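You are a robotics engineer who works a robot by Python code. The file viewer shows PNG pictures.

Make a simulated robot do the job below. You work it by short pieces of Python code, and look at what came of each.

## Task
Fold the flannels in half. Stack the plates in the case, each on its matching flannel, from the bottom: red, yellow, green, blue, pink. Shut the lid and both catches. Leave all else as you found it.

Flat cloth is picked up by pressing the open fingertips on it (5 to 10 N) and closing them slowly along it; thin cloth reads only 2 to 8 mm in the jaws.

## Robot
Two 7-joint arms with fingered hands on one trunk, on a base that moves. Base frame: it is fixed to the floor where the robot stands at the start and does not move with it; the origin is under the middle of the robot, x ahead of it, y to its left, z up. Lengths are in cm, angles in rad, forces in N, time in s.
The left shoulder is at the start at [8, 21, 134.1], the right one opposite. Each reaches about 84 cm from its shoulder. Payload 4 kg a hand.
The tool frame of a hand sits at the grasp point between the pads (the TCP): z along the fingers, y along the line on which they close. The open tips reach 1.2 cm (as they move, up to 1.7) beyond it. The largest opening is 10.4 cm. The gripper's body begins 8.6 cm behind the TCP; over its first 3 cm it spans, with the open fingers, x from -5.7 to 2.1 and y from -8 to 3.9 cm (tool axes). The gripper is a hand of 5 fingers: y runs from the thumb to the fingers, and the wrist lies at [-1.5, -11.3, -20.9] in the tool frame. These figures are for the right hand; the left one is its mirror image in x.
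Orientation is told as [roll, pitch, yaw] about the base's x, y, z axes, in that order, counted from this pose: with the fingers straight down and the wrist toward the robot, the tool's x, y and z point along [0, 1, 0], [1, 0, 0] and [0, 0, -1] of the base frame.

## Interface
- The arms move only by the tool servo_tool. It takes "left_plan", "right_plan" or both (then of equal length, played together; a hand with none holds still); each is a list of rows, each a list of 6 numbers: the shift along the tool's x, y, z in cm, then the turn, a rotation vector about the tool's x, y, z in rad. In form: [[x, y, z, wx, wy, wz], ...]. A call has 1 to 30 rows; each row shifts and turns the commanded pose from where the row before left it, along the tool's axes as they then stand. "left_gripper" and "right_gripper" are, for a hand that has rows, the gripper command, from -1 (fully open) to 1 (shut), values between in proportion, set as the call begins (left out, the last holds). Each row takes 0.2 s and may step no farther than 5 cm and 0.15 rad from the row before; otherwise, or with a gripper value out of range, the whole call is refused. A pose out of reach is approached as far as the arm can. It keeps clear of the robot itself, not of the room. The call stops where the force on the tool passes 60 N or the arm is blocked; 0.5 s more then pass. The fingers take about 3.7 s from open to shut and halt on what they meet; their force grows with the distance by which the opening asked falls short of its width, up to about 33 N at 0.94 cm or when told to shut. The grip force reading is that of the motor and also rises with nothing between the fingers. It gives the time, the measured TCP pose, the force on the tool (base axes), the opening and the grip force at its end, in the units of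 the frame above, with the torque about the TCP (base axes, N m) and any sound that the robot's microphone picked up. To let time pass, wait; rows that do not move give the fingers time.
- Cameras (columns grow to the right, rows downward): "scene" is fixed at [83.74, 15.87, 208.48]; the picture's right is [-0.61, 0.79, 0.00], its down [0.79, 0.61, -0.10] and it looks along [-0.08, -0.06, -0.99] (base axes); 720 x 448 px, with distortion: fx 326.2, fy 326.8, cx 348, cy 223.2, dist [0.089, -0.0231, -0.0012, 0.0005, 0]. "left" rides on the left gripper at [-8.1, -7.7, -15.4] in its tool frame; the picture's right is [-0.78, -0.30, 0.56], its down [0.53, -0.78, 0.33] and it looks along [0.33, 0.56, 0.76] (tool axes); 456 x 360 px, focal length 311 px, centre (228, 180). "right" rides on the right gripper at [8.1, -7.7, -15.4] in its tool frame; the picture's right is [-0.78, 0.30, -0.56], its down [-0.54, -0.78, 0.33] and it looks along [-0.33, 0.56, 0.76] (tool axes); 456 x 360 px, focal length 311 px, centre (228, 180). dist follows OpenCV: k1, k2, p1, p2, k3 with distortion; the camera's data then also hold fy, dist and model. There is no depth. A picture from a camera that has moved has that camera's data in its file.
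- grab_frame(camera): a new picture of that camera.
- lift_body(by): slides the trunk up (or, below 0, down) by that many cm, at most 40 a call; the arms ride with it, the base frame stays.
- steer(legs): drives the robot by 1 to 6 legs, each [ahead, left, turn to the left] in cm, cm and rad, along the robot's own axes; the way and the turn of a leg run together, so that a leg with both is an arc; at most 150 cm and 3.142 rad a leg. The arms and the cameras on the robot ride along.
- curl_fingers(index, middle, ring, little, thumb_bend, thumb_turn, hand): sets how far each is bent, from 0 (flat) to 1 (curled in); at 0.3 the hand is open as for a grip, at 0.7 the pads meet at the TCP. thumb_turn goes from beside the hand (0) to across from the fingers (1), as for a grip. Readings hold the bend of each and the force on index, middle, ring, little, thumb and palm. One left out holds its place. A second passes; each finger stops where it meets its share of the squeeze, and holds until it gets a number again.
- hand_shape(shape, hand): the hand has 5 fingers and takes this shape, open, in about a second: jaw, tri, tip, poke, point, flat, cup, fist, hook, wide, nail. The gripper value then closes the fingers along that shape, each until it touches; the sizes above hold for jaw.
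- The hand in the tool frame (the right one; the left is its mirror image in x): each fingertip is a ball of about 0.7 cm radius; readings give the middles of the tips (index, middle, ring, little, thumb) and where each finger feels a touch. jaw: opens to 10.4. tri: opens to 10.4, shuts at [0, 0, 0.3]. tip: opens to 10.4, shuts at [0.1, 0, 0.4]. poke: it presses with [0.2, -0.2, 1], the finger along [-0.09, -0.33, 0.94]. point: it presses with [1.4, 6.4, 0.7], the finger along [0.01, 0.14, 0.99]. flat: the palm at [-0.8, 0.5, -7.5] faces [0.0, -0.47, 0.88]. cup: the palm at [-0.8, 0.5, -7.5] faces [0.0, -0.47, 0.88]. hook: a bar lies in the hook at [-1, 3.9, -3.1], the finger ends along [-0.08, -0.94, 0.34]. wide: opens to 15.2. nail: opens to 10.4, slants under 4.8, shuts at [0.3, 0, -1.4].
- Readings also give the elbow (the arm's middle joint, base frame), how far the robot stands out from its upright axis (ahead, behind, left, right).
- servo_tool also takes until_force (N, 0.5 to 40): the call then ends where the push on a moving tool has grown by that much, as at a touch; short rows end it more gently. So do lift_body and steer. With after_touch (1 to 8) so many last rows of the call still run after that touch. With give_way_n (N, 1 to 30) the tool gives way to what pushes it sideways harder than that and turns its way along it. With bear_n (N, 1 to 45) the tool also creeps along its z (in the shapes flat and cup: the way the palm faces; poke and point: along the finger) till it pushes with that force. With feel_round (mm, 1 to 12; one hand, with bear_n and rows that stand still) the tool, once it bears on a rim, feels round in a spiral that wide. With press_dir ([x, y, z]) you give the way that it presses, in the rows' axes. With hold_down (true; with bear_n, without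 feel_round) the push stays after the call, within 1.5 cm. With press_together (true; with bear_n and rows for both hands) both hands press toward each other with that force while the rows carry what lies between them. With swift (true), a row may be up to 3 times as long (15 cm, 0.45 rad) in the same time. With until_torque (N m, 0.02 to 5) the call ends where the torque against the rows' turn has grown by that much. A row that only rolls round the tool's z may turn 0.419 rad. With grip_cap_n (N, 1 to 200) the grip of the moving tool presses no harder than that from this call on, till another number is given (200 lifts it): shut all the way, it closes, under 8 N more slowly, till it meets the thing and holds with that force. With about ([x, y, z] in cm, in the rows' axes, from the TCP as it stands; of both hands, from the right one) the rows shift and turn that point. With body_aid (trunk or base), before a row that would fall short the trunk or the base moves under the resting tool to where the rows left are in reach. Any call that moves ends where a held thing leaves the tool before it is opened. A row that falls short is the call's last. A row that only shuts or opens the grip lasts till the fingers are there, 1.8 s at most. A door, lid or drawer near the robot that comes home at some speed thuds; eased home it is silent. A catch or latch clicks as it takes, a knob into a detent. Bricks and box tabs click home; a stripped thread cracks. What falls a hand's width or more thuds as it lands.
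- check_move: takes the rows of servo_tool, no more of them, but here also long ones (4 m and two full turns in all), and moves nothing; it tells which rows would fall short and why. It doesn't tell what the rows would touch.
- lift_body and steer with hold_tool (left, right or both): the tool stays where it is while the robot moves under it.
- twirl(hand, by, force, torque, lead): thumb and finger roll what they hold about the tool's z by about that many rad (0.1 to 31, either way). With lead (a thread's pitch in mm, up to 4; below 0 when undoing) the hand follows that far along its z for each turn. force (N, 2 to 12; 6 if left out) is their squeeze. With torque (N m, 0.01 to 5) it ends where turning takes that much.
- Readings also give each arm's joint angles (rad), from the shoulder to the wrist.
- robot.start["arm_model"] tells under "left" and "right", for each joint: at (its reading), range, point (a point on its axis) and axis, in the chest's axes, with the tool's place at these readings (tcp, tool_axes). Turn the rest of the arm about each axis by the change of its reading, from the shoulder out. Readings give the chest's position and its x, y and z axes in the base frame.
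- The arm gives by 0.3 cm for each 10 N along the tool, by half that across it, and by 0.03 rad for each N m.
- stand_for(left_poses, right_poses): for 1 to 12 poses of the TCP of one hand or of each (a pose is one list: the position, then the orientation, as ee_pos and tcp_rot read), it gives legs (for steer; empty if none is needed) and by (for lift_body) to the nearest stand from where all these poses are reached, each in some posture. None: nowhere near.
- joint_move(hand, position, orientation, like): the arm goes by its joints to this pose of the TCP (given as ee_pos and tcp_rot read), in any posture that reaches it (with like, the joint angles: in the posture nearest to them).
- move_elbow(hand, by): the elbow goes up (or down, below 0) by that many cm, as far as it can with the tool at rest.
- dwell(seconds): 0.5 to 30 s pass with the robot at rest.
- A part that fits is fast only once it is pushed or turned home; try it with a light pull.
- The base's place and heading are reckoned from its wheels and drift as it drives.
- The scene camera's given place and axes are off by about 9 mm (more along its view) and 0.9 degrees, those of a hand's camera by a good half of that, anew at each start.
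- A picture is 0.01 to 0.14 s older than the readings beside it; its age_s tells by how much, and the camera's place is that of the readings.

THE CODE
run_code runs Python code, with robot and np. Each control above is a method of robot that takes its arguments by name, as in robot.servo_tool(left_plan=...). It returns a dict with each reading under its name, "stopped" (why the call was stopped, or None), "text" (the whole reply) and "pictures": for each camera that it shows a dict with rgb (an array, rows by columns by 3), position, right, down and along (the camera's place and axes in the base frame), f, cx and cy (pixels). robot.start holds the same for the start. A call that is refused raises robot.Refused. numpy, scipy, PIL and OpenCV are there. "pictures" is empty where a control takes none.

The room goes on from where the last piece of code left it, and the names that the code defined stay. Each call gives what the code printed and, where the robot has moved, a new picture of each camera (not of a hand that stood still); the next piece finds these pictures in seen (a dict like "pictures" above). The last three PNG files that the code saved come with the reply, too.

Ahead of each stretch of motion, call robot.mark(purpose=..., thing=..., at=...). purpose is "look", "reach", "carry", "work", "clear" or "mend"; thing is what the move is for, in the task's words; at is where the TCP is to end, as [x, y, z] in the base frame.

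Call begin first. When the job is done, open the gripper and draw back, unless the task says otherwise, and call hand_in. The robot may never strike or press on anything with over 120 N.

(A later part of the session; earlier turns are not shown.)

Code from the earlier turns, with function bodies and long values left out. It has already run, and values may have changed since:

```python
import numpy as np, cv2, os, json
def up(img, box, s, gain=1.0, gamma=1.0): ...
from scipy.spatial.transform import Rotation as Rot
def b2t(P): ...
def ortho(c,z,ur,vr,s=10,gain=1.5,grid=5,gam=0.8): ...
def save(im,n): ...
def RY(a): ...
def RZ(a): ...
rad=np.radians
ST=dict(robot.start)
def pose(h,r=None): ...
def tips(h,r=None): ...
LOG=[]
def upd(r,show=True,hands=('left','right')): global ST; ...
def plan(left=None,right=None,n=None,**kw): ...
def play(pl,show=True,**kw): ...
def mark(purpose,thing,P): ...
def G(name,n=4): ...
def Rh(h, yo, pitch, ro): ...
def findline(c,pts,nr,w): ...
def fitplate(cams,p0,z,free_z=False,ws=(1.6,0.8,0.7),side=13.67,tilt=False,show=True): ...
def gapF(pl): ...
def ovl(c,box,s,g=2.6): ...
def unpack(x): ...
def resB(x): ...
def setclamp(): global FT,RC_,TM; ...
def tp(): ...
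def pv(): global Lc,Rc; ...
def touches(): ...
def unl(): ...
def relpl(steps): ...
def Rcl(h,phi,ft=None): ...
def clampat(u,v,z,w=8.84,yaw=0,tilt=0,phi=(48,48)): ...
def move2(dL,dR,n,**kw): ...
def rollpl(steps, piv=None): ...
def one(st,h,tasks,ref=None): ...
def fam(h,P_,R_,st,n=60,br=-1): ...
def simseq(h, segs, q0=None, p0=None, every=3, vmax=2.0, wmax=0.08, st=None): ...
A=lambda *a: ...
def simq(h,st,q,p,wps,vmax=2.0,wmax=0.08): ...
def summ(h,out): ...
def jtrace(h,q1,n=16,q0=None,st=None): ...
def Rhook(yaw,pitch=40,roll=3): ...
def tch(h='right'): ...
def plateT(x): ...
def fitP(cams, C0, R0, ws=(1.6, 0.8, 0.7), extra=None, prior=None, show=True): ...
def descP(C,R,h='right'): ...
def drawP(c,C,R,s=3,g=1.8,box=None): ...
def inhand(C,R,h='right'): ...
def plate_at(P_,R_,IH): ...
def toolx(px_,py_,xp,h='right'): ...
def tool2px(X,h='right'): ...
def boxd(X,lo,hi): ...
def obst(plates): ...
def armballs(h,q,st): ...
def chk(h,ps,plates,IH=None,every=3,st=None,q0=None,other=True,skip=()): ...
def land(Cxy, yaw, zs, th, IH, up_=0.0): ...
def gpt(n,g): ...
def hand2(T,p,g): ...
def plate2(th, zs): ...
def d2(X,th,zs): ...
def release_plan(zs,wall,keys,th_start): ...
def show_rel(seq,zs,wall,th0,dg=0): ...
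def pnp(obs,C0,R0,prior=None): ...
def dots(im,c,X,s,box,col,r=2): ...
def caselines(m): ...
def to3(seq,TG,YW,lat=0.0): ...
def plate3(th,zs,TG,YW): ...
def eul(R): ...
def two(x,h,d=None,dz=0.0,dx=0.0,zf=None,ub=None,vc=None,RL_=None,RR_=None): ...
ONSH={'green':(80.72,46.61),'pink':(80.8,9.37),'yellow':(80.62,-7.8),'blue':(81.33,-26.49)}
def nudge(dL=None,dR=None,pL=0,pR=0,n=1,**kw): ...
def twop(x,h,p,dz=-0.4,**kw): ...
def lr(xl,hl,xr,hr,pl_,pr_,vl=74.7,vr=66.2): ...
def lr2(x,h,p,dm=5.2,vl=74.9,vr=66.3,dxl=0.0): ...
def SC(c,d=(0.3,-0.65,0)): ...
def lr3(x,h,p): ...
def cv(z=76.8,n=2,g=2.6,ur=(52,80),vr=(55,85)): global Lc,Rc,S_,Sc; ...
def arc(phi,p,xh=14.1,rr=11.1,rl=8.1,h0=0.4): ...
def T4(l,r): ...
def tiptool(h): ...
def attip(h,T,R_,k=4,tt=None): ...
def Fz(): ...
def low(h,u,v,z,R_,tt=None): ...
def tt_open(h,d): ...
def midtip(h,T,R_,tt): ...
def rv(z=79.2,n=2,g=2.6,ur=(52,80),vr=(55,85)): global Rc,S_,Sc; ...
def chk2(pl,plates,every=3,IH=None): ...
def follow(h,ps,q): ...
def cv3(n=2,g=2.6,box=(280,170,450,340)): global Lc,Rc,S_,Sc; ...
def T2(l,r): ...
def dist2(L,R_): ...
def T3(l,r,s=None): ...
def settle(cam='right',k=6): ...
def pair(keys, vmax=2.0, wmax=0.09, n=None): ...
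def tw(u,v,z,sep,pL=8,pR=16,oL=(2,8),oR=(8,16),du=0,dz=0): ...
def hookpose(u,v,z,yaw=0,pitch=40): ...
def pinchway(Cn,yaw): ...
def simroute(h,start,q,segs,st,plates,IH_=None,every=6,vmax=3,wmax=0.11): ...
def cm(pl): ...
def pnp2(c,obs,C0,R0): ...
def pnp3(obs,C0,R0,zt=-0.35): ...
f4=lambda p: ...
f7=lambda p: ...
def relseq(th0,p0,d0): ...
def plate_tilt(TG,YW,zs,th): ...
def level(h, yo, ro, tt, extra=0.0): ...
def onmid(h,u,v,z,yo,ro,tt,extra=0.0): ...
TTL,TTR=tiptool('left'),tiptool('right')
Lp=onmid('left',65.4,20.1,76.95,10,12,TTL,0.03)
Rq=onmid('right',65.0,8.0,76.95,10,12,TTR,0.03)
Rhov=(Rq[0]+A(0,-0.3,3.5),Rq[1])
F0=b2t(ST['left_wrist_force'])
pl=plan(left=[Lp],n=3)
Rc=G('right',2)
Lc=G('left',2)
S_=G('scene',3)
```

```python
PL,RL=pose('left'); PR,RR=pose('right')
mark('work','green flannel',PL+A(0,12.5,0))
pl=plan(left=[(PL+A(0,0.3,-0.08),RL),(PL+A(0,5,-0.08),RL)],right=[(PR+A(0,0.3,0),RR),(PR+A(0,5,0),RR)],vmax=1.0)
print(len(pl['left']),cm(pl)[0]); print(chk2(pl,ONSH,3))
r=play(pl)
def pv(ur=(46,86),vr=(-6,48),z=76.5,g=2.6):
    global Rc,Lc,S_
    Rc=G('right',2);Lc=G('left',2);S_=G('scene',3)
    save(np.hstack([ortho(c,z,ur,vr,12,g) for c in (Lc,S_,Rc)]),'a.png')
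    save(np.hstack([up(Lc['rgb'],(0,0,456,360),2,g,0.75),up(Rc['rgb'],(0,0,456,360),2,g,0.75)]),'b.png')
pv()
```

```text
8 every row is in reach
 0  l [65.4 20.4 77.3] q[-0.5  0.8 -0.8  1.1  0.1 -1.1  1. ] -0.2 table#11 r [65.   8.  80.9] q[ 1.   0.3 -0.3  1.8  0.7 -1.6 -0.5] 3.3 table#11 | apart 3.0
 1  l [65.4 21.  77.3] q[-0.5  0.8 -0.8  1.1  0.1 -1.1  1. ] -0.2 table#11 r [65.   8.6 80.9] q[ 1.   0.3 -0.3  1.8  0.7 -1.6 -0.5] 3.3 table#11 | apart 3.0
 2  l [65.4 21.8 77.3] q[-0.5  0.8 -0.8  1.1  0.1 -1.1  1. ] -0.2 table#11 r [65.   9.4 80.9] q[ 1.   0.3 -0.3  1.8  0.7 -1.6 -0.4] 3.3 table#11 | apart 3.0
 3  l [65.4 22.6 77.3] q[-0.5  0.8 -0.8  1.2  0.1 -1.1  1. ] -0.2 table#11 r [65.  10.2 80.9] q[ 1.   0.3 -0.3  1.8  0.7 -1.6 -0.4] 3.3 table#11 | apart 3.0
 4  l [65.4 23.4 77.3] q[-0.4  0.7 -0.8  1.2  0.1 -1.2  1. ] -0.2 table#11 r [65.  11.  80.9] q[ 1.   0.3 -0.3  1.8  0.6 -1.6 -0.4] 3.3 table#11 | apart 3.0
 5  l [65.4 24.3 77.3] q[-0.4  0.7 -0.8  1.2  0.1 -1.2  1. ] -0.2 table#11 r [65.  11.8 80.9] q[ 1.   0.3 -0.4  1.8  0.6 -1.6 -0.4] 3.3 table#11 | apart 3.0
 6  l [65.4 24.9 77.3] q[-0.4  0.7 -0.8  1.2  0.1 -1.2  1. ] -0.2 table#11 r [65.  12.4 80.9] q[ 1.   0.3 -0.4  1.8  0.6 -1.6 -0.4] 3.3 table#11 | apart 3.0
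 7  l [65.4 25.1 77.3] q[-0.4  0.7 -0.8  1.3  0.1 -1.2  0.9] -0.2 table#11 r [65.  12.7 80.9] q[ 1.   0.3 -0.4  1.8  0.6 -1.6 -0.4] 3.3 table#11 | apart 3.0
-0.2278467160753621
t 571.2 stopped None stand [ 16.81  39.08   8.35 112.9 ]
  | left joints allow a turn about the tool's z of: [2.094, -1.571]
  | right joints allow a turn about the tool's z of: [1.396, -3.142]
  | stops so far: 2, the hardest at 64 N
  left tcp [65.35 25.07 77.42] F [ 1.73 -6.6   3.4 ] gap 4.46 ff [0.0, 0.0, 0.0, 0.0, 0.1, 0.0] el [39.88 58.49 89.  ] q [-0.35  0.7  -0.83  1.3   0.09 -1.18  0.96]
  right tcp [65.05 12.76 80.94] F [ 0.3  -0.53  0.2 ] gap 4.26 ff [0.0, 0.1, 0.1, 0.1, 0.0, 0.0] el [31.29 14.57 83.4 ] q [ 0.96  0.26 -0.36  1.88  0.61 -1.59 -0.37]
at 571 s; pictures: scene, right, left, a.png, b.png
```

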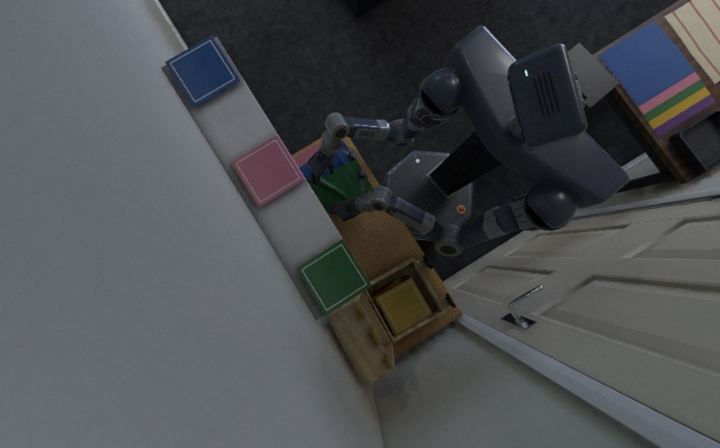

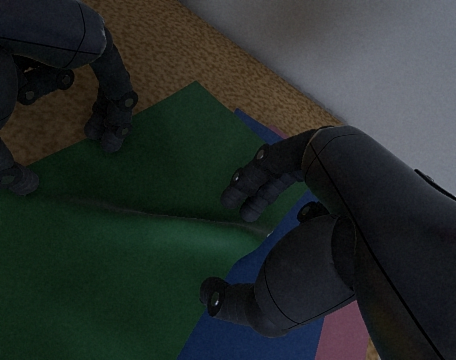

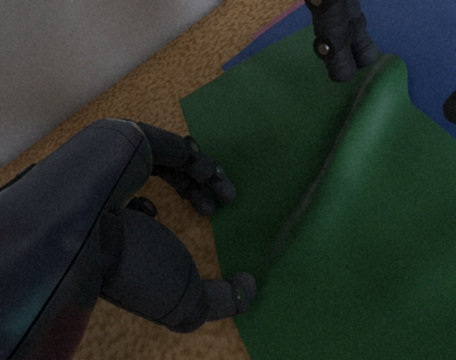

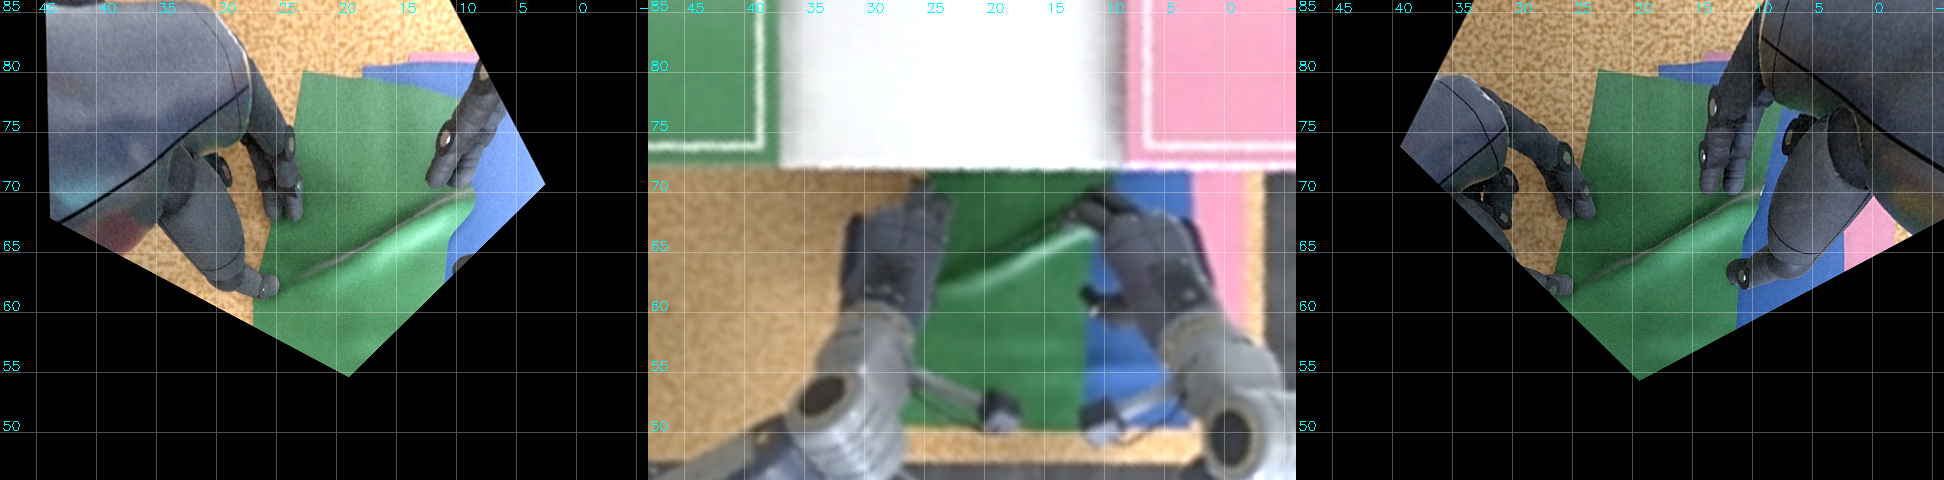

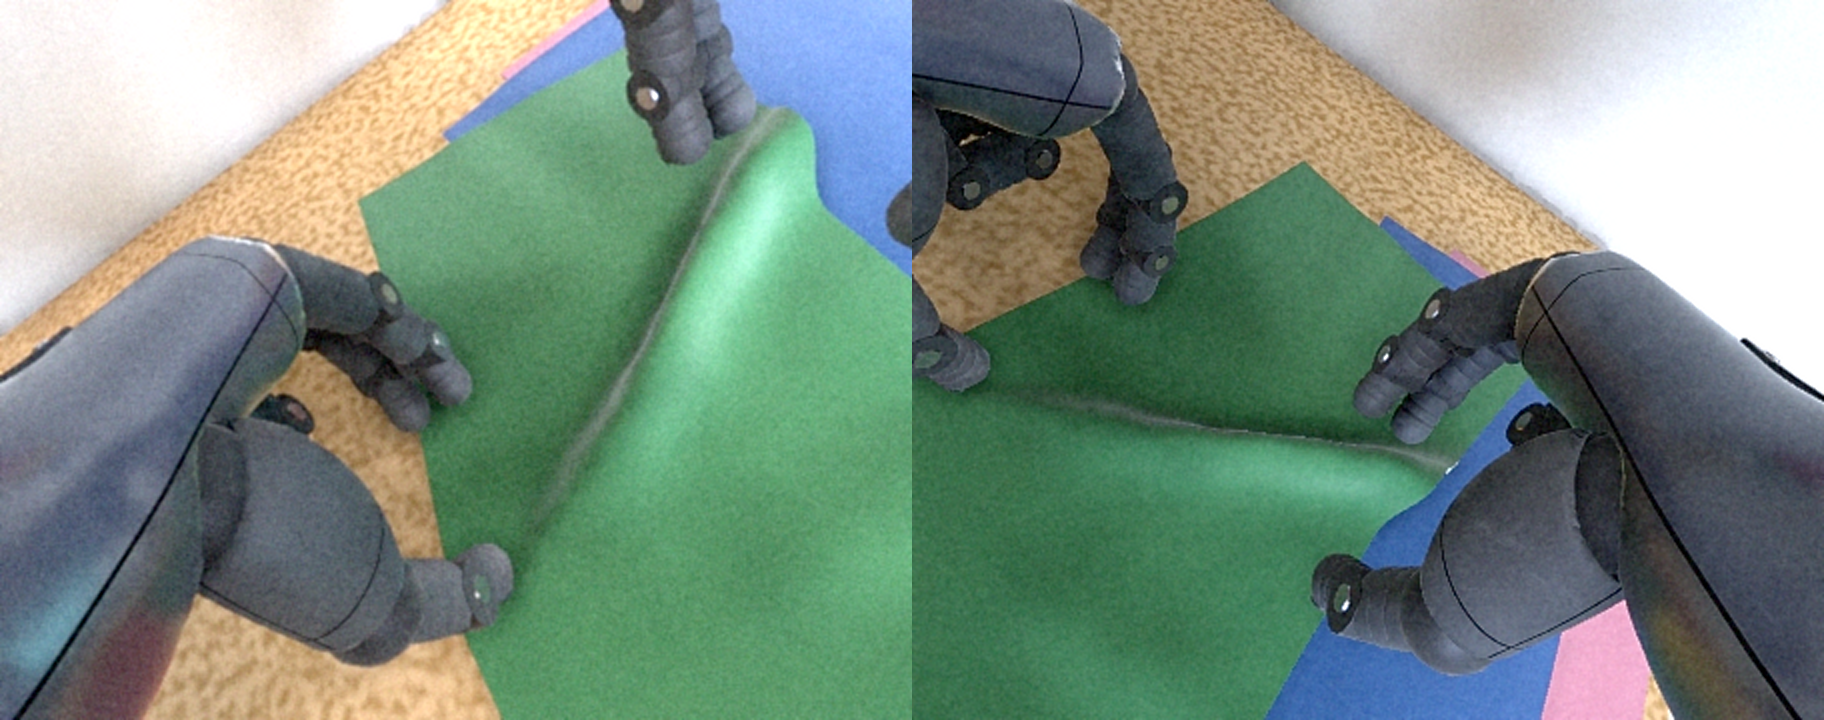

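```python
print([k for k in ST if k.startswith('left')])
for r_ in LOG[-5:]:
    print(r_.get('time'),b2t(r_['left_wrist_force']),[ (k,np.round(b2t(r_[k]),3)) for k in r_ if k.startswith('left') and 'torq' in k], r_['left_finger forces'], [r_[k] for k in r_ if k.startswith('left') and 'touch' in k])
print(tips('left')); print(tiptool('left'))
print(LOG[-1]['text'])
```

```text
['left_ee_pos', 'left_tcp_rot', 'left_wrist_force', 'left_ft_torque', 'left_finger_gap', 'left_finger_force', 'left_shape', 'left_bend', 'left_finger forces', 'left_fingertips', 'left_joint angles', 'left_elbow', 'left_mean force', "left joints allow a turn about the tool's z of", 'left hand out of reach, approached as far as the arm can', 'left_touch']
561.1 [-0.31 -2.98 -1.8 ] [('left_ft_torque', array([ 0.55, -0.2 ,  0.34]))] [0.0, 0.1, 0.0, 0.1, 0.1, 0.0] []
565.7 [-0.08 -2.15  1.2 ] [('left_ft_torque', array([ 0.39, -0.01,  0.05]))] [0.1, 0.1, 0.1, 0.1, 0.1, 0.0] []
567.7 [ 1.54 -2.53 -1.1 ] [('left_ft_torque', array([0.35, 0.07, 0.26]))] [0.0, 0.1, 0.0, 0.0, 0.1, 0.0] []
569.2 [ 1.93 -2.71  1.8 ] [('left_ft_torque', array([0.48, 0.23, 0.21]))] [0.1, 0.1, 0.0, 0.1, 0.0, 0.1] []
571.2 [ 1.73 -6.6   3.4 ] [('left_ft_torque', array([0.57, 0.24, 0.11]))] [0.0, 0.0, 0.0, 0.0, 0.1, 0.0] []
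[[68.07 23.67 77.4 ]
 [68.45 25.36 76.99]
 [65.04 28.85 82.38]
 [65.18 30.06 82.73]
 [62.4  25.6  77.01]]
[[-0.85  2.92  0.36]
 [ 0.93  2.97  0.39]
 [ 2.52 -0.72 -5.66]
 [ 3.63 -0.78 -6.27]
 [ 0.05 -3.02  0.25]]
time: 571.2
left_ee_pos: [69.49, 1.02, 77.42]
left_tcp_rot: [-0.213, -0.051, -0.532]
left_wrist_force: [-0.6, -6.8, 3.4]
left_ft_torque: [0.62, 0.03, 0.11]
left_finger_gap: 4.46
left_finger_force: 0.2
left_shape: tri
left_bend: [0.53, 0.53, 0.95, 0.96, 0.53, 1.0]
left_finger forces: [0.0, 0.0, 0.0, 0.0, 0.1, 0.0]
left_fingertips: [[-0.85, 2.92, 0.36], [0.93, 2.97, 0.39], [2.52, -0.72, -5.66], [3.63, -0.78, -6.27], [0.05, -3.02, 0.25]]
left_joint angles: [-0.354, 0.698, -0.834, 1.299, 0.094, -1.178, 0.956]
left_elbow: [57.2, 41.2, 89.0]
right_ee_pos: [64.93, -10.42, 80.94]
right_tcp_rot: [0.209, -0.04, -0.176]
right_wrist_force: [0.1, -0.6, 0.2]
right_ft_torque: [-0.17, 0.08, 0.13]
right_finger_gap: 4.26
right_finger_force: 0.2
right_shape: tri
right_bend: [0.52, 0.53, 0.95, 0.96, 0.54, 1.0]
right_finger forces: [0.0, 0.1, 0.1, 0.1, 0.0, 0.0]
right_fingertips: [[0.74, 2.93, 0.44], [-0.94, 2.94, 0.39], [-2.53, -0.72, -5.45], [-3.59, -0.78, -6.23], [-0.02, -3.09, 0.34]]
right_joint angles: [0.956, 0.257, -0.36, 1.88, 0.614, -1.59, -0.37]
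right_elbow: [33.9, 3.0, 83.4]
left joints allow a turn about the tool's z of: [2.094, -1.571]
right joints allow a turn about the tool's z of: [1.396, -3.142]
trunk travel left (down, up): [-50.4, 33.6]
robot x, y, heading: [28.83, 31.01, -0.209]
stands out: [53.0, 27.0, 29.0, 44.0]
chest position: [28.98, 30.62, 112.9]
chest axes: [[0.978, -0.2086, -0.0018], [0.2086, 0.978, 0.0014], [0.0014, -0.0017, 1.0]]
stops so far: 2, the hardest at 64 N
at 571 s; pictures: none, as the robot has not moved
```

```python
mark('mend','green flannel',A(65.4,23,77))
r=nudge(dL=(0,0,1.2),n=1,show=False)
r=robot.hand_shape(shape='wide',hand='left'); upd(r,True,('left',))
print(tiptool('left')); print(tips('left'))
pv()
```

```text
t 572.9 stopped None stand [ 16.81  39.08   8.35 112.89]
  | stops so far: 2, the hardest at 64 N
  left tcp [65.34 25.17 78.38] F [ 0.89 -3.08  1.1 ] gap 14.9 ff [0.0, 0.0, 0.0, 0.0, 0.0, 0.0] el [40.13 58.37 89.2 ] q [-0.35  0.71 -0.83  1.32  0.1  -1.21  0.95]
[[-0.68  8.16 -1.4 ]
 [ 1.13  7.92 -1.05]
 [ 2.79  7.41 -1.09]
 [ 4.55  6.81 -2.76]
 [-0.   -8.32 -1.4 ]]
[[73.22 23.39 80.31]
 [73.32 25.09 79.58]
 [73.12 26.78 79.25]
 [72.83 28.94 80.48]
 [57.14 26.94 79.31]]
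at 573 s; pictures: scene, left, a.png, b.png
```

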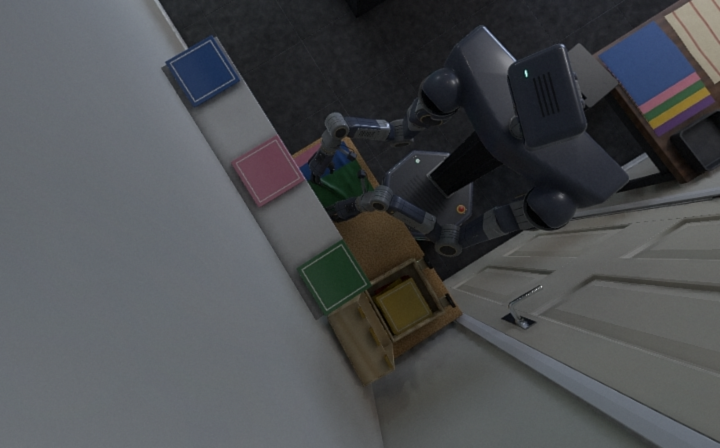

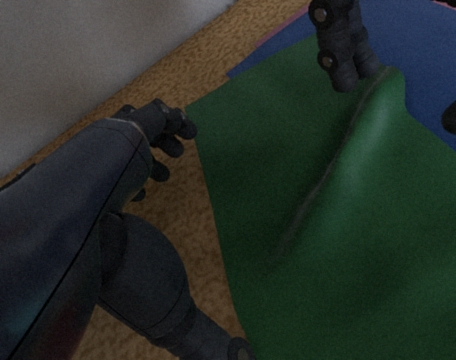

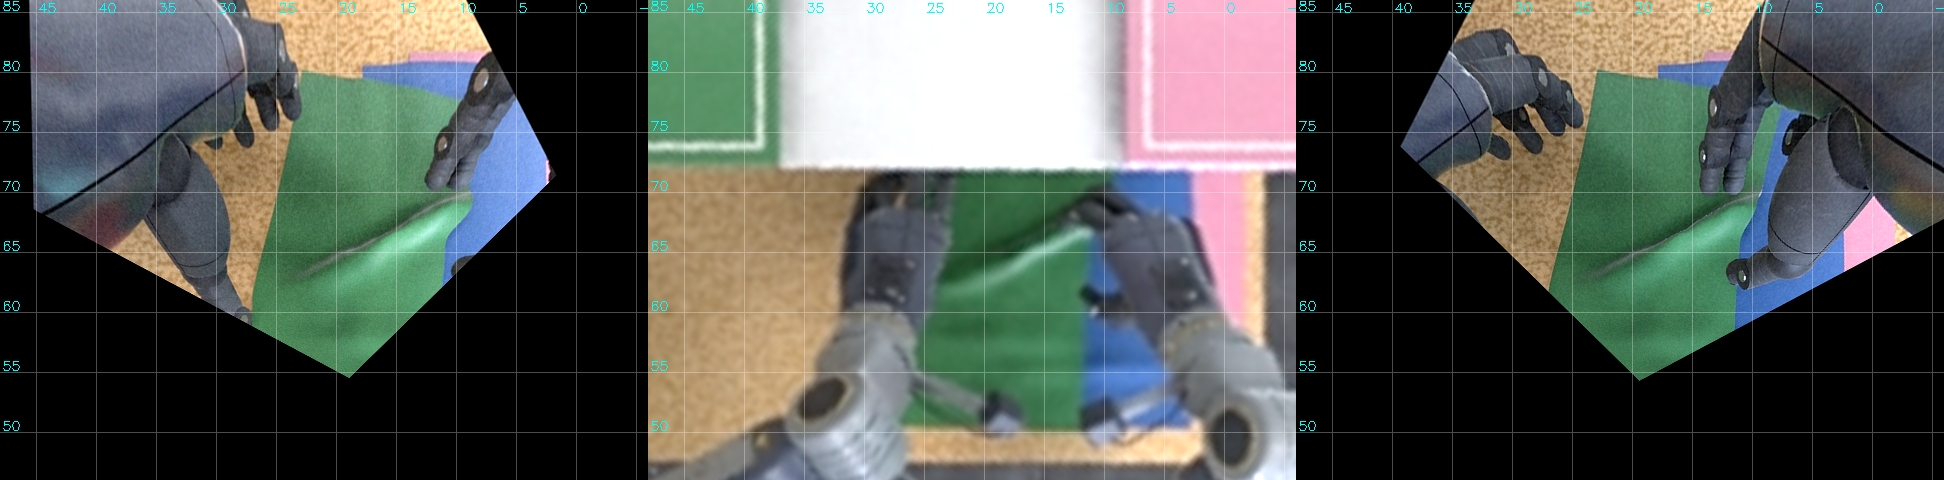

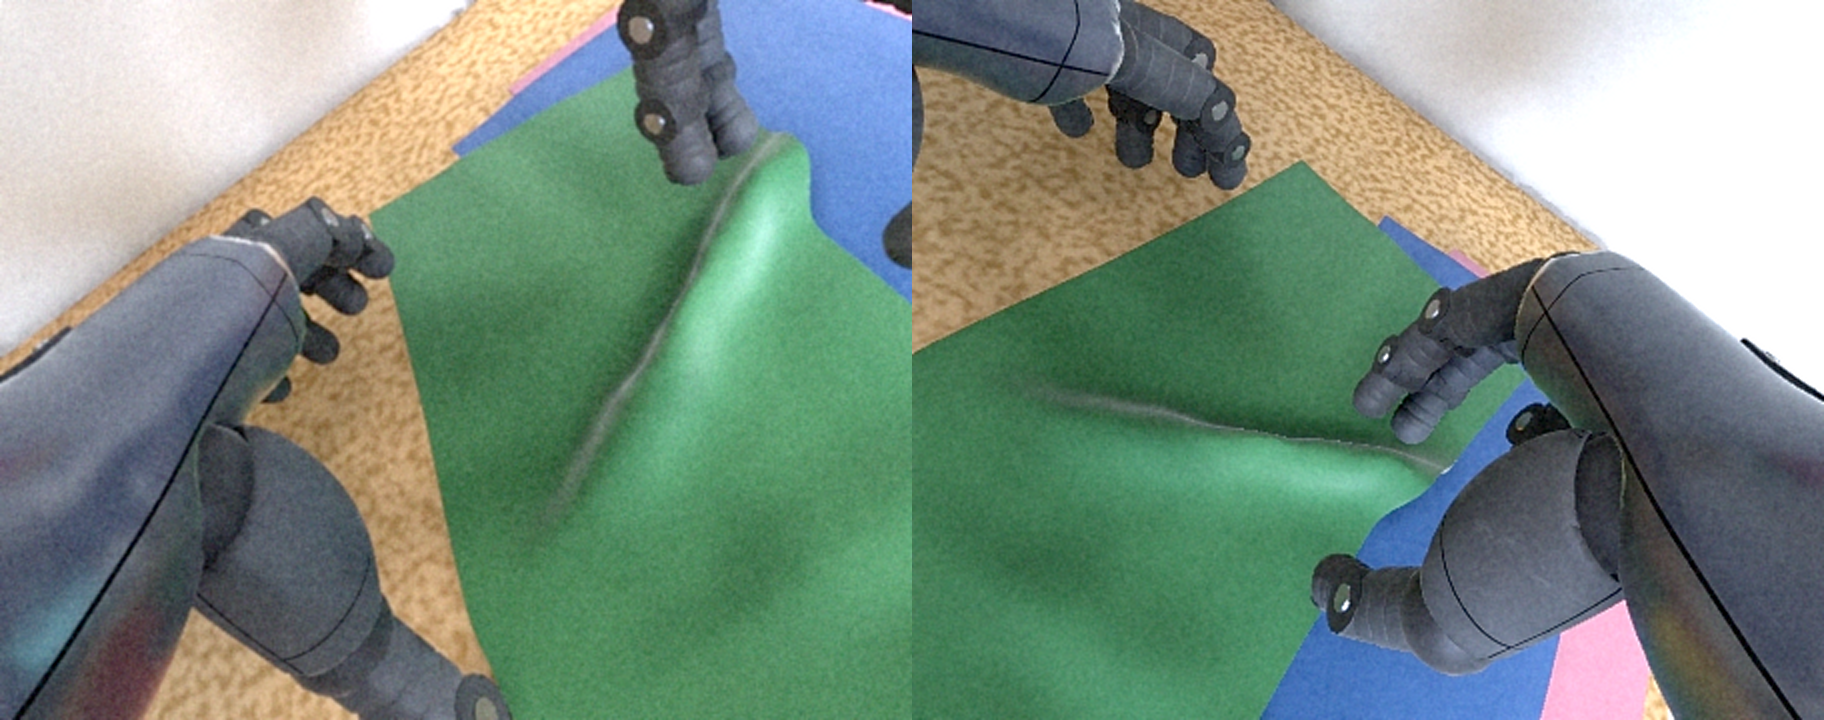

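```python
TW=tiptool('left').copy()
def onwide(u,v,z,yo,ro,extra,tt):
    # middle fingertip at (u,v,z-extra), thumb at height z
    from scipy.optimize import brentq
    p=brentq(lambda p:((tt[4]-tt[1])@Rh('left',yo,p,ro)[2])-extra,-20,25); R_=Rh('left',yo,p,ro)
    return (A(u,v,z-extra)-R_@tt[1],R_)
a=onwide(73.8,20.7,77.6,16,3,0.12,TW); b=onwide(73.8,20.7,76.92,16,3,0.12,TW)
print(b[0],(b[0]+TW@b[1].T).round(2))
PR,RR=pose('right')
pl=plan(left=[(a[0]+A(0,0.8,0.7),a[1]),a],right=[(PR+A(0,-4.5,0.5),RR)],vmax=2.0,wmax=0.07)
print(len(pl['left']),cm(pl)[0]); print(chk2(pl,ONSH,2))
```

```text
[65.88 21.74 75.67] [[73.53 18.92 77.25]
 [73.8  20.7  76.8 ]
 [73.77 22.44 76.74]
 [73.67 24.38 78.31]
 [57.88 24.11 76.92]]
6 every row is in reach
 0  l [65.4 25.  78.4] q[-0.4  0.7 -0.8  1.3  0.1 -1.2  0.9] 2.2 table#9 r [65.1 12.4 81. ] q[ 1.   0.3 -0.4  1.8  0.6 -1.6 -0.4] 3.4 table#11 | apart 2.7
 2  l [65.8 23.8 77.8] q[-0.4  0.8 -0.8  1.2  0.1 -1.2  0.9] 1.7 table#9 r [65.1 10.5 81.2] q[ 1.   0.3 -0.3  1.8  0.7 -1.6 -0.4] 3.6 table#11 | apart 3.0
 4  l [65.9 22.1 76.7] q[-0.5  0.9 -0.9  1.   0.2 -1.2  0.9] 0.7 table#9 r [65.1  8.6 81.4] q[ 1.   0.3 -0.3  1.8  0.7 -1.6 -0.5] 3.8 table#11 | apart 3.5
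 5  l [65.9 21.7 76.3] q[-0.5  0.9 -0.9  1.   0.2 -1.2  0.9] 0.3 table#9 r [65.1  8.2 81.4] q[ 1.   0.4 -0.3  1.8  0.7 -1.6 -0.5] 3.9 table#11 | apart 3.8
0.3240118711528339
at 573 s; pictures: scene
```

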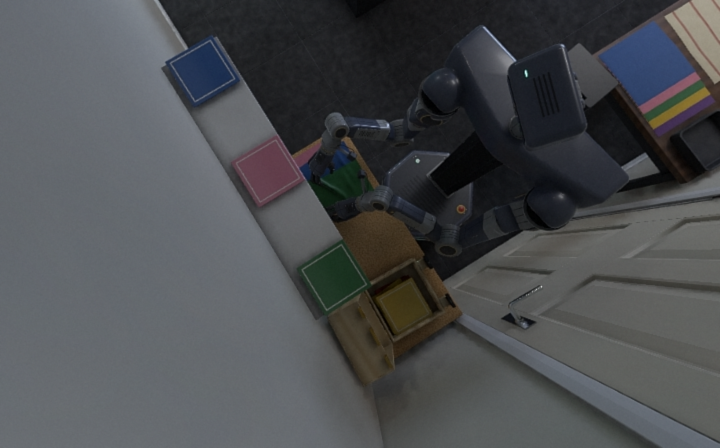

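```python
pl=plan(left=[(a[0]+A(0,0.8,0.7),a[1]),a],right=[(PR+A(0,-3.6,0.3),RR)],vmax=2.0,wmax=0.07)
r=play(pl,show=False)
def FT(h): return np.r_[b2t(ST[h+'_wrist_force']),b2t(ST[h+'_ft_torque'])]
f0=FT('left'); print(f0); TW=tiptool('left').copy(); print(TW)
b=onwide(73.8,20.7,76.95,16,2,0.12,TW)
r=play(plan(left=[b],n=3),show=True); f1=FT('left'); print(f1-f0); print(tips('left'))
pv()
```

```text
[ 1.26 -2.63  1.5   0.49  0.31  0.05]
[[-0.6   8.3  -1.53]
 [ 1.08  8.31 -1.38]
 [ 2.8   8.23 -1.67]
 [ 4.58  7.67 -3.81]
 [ 0.01 -8.28 -1.49]]
t 575.5 stopped None stand [ 16.81  39.08   8.35 112.89]
  | left joints allow a turn about the tool's z of: [1.745, -1.047]
  | stops so far: 2, the hardest at 64 N
  left tcp [65.5  21.95 75.48] F [ 0.7  -3.15  0.9 ] gap 15.2 ff [0.0, 0.1, 0.1, 0.1, 0.0, 0.0] el [42.29 54.26 91.9 ] q [-0.52  0.84 -0.85  1.05  0.14 -1.2   0.89]
[-0.56 -0.52 -0.6   0.13 -0.34  0.12]
[[73.31 19.1  77.03]
 [73.79 20.7  76.82]
 [74.2  22.39 77.05]
 [74.18 24.33 79.12]
 [57.57 24.33 76.97]]
at 576 s; pictures: scene, right, left, a.png, b.png
```

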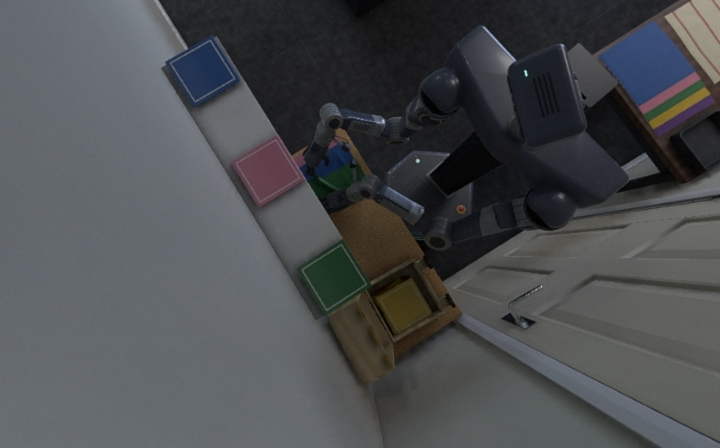

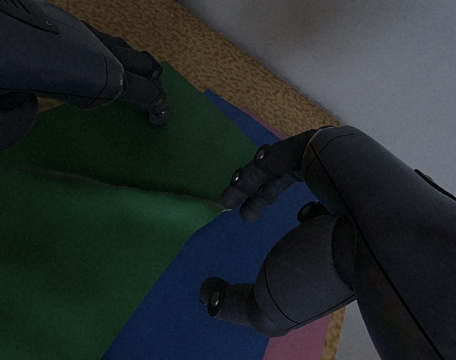

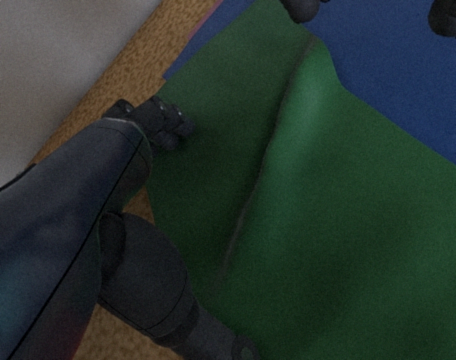

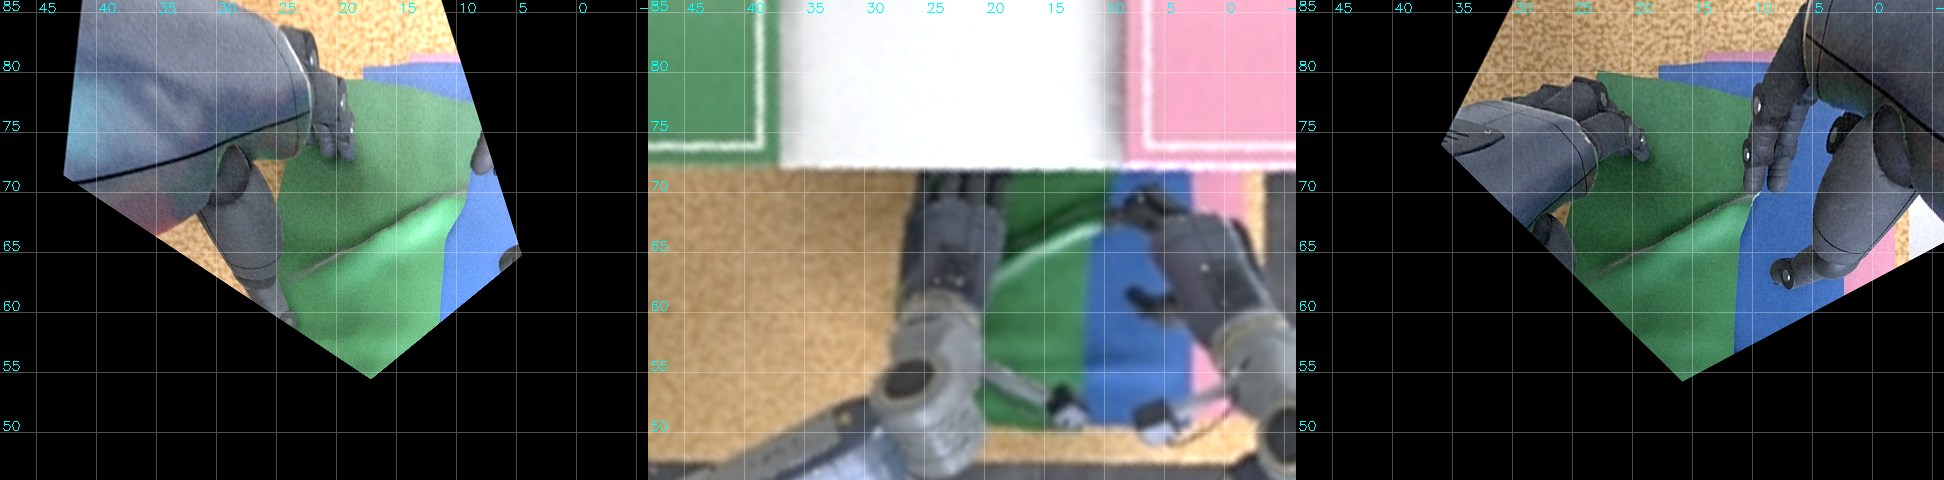

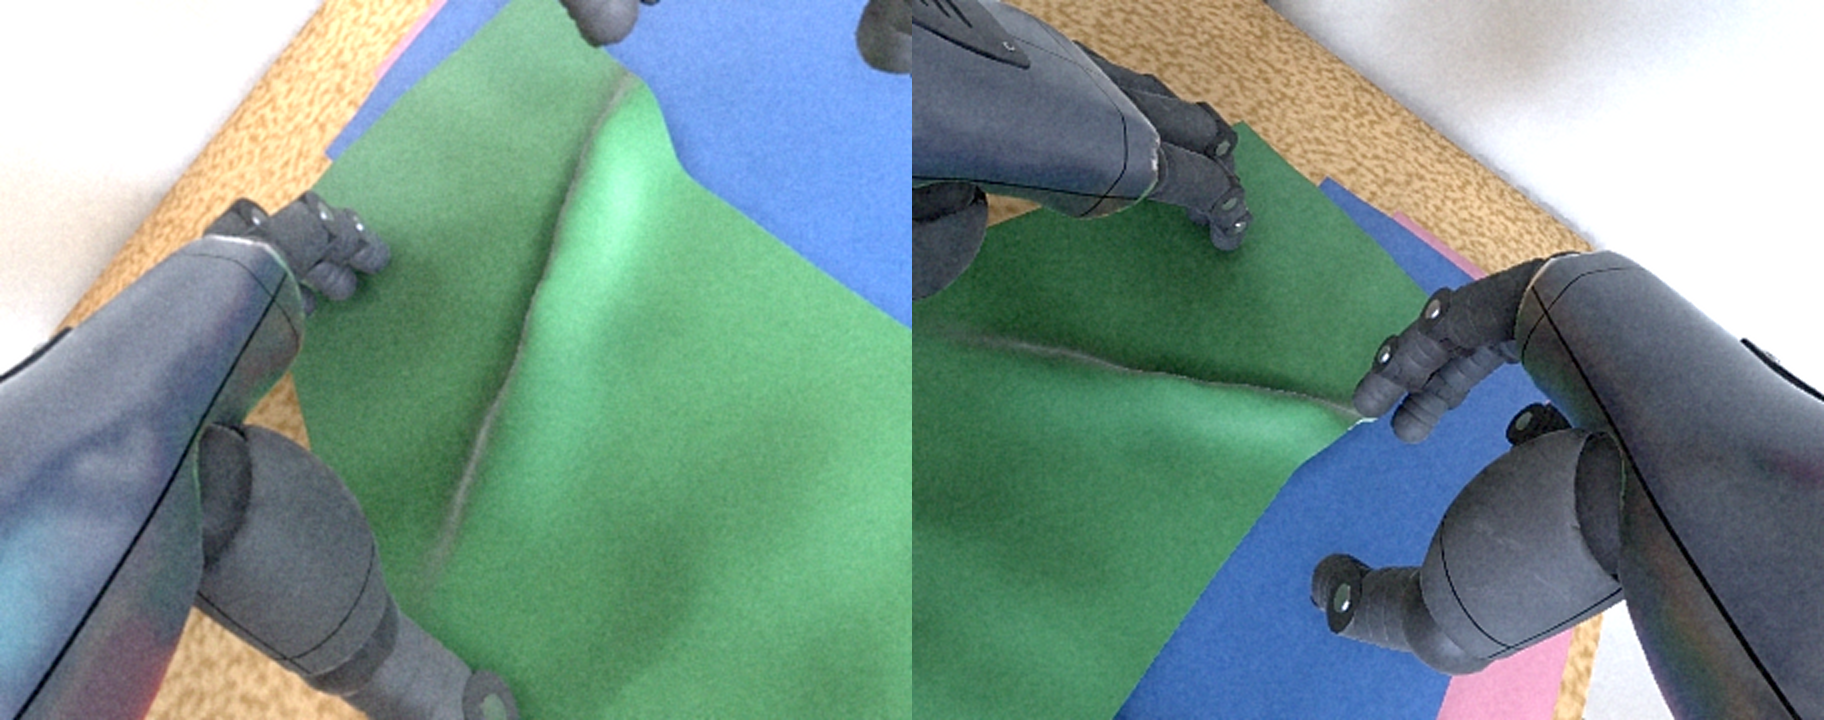

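```python
f1=FT('left')
for i in range(2):
    r=nudge(dL=(0,0,-0.13),n=1,show=False); f2=FT('left'); print(f2,f2-f1,tips('left')[:,2],ST['left_finger forces'])
    if f2[2]-f1[2]>3.5: break
```

```text
[ 0.31 -2.65  1.8   0.53 -0.08  0.11] [-0.39  0.5   0.9  -0.1  -0.05 -0.06] [77.01 76.8  77.02 79.09 76.91] [0.0, 0.1, 0.0, 0.0, 0.0, 0.0]
[-0.67 -2.58  2.7   0.48 -0.28  0.18] [-1.37  0.57  1.8  -0.14 -0.25  0.01] [76.97 76.74 76.99 79.06 76.87] [0.0, 0.0, 0.0, 0.0, 0.0, 0.1]
at 576 s; pictures: scene
```

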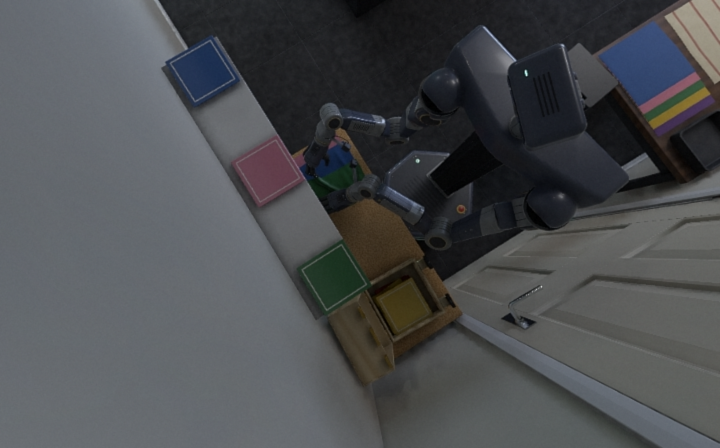

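```python
PL,RL=pose('left'); PR,RR=pose('right'); TW=tiptool('left').copy()
def yawed(P_,R_,dv,dyaw,dz=0,dp=0,tt=None):
    # thumb moves dv along v, the hand yaws about it
    th=P_+R_@tt[4]; R2=RZ(rad(dyaw))@R_@Rot.from_rotvec([-rad(dp),0,0]).as_matrix()
    P2=th+A(0,dv,0)-R2@tt[4]; P2[2]=P_[2]+dz
    return (P2,R2)
k1=yawed(PL,RL,0.0,0.5,-0.09,0.5,TW); k2=yawed(PL,RL,3.0,6,-0.09,0.5,TW)
for k in (k1,k2): print((k[0]+TW@k[1].T)[[1,4]].round(2))
pl=plan(left=[k1,k2],right=[(PR+A(0,0.2,0),RR),(PR+A(0,3.5,0),RR)],vmax=0.8,wmax=0.03)
print(len(pl['left']),cm(pl)[0]); print(chk2(pl,ONSH,30))
```

```text
[[73.87 20.86 76.72]
 [57.44 24.28 76.71]]
[[74.13 25.45 76.72]
 [57.44 27.28 76.71]]
8 every row is in reach
 0  l [65.6 22.  75.3] q[-0.5  0.9 -0.8  1.   0.1 -1.2  0.9] -0.4 table#8 r [65.   9.3 81.2] q[ 1.   0.3 -0.3  1.8  0.7 -1.6 -0.4] 3.6 table#11 | apart 3.6
 1  l [65.6 22.3 75.3] q[-0.5  0.8 -0.8  1.   0.1 -1.2  0.9] -0.4 table#11 r [65.   9.8 81.2] q[ 1.   0.3 -0.3  1.8  0.7 -1.6 -0.4] 3.6 table#11 | apart 3.5
 2  l [65.7 22.9 75.3] q[-0.5  0.8 -0.8  1.   0.1 -1.2  0.9] -0.4 table#11 r [65.  10.3 81.2] q[ 1.   0.3 -0.3  1.8  0.7 -1.6 -0.4] 3.6 table#11 | apart 3.4
 3  l [65.7 23.6 75.3] q[-0.5  0.8 -0.8  1.1  0.1 -1.2  0.9] -0.4 table#11 r [65.  10.9 81.2] q[ 1.   0.3 -0.3  1.8  0.6 -1.6 -0.4] 3.6 table#11 | apart 3.4
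 4  l [65.7 24.3 75.3] q[-0.5  0.8 -0.9  1.1  0.1 -1.2  0.9] -0.4 table#11 r [65.  11.5 81.2] q[ 1.   0.3 -0.3  1.8  0.6 -1.6 -0.4] 3.6 table#11 | apart 3.4
 5  l [65.7 25.  75.3] q[-0.5  0.8 -0.9  1.1  0.1 -1.2  0.9] -0.4 table#11 r [65.  12.  81.2] q[ 1.   0.3 -0.3  1.8  0.6 -1.6 -0.4] 3.6 table#11 | apart 3.4
 6  l [65.7 25.5 75.3] q[-0.5  0.8 -0.9  1.1  0.1 -1.2  0.9] -0.4 table#11 r [65.  12.4 81.2] q[ 1.   0.3 -0.3  1.8  0.6 -1.6 -0.4] 3.6 table#11 | apart 3.4
 7  l [65.7 25.8 75.3] q[-0.5  0.8 -0.9  1.1  0.1 -1.2  0.9] -0.4 table#11 r [65.  12.6 81.2] q[ 1.   0.3 -0.3  1.9  0.6 -1.6 -0.4] 3.6 table#11 | apart 3.4
-0.39486614047481794
at 576 s; pictures: scene
```

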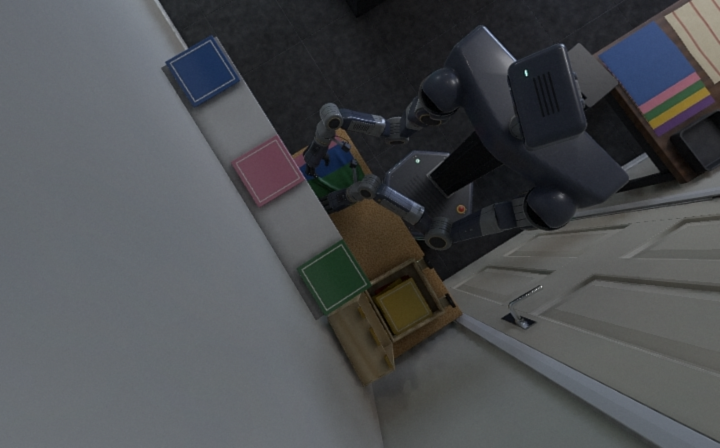

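```python
mark('work','green flannel',k2[0]+A(0,4.5,0))
r=play(pl); print(FT('left'),tips('left')); pv()
```

```text
t 578.2 stopped None stand [ 16.81  39.08   8.35 112.93]
  | left joints allow a turn about the tool's z of: [1.92, -1.222]
  | right joints allow a turn about the tool's z of: [1.396, -3.142]
  | stops so far: 2, the hardest at 64 N
  left tcp [65.65 25.69 75.36] F [-0.27 -4.88  1.8 ] gap 15.18 ff [0.0, 0.0, 0.0, 0.1, 0.0, 0.0] el [41.48 56.73 90.6 ] q [-0.43  0.78 -0.88  1.17  0.07 -1.26  0.96]
  right tcp [65.05 12.61 81.22] F [-0.71  0.49  0.2 ] gap 4.26 ff [0.1, 0.1, 0.0, 0.0, 0.0, 0.1] el [31.42 14.51 83.5 ] q [ 0.95  0.26 -0.35  1.88  0.62 -1.6  -0.37]
[-0.27 -4.88  1.8   0.35 -0.21  0.22] [[73.69 23.67 77.03]
 [74.03 25.38 76.73]
 [74.24 27.03 77.04]
 [73.99 28.96 79.1 ]
 [57.34 27.27 76.81]]
at 578 s; pictures: scene, right, left, a.png, b.png
```

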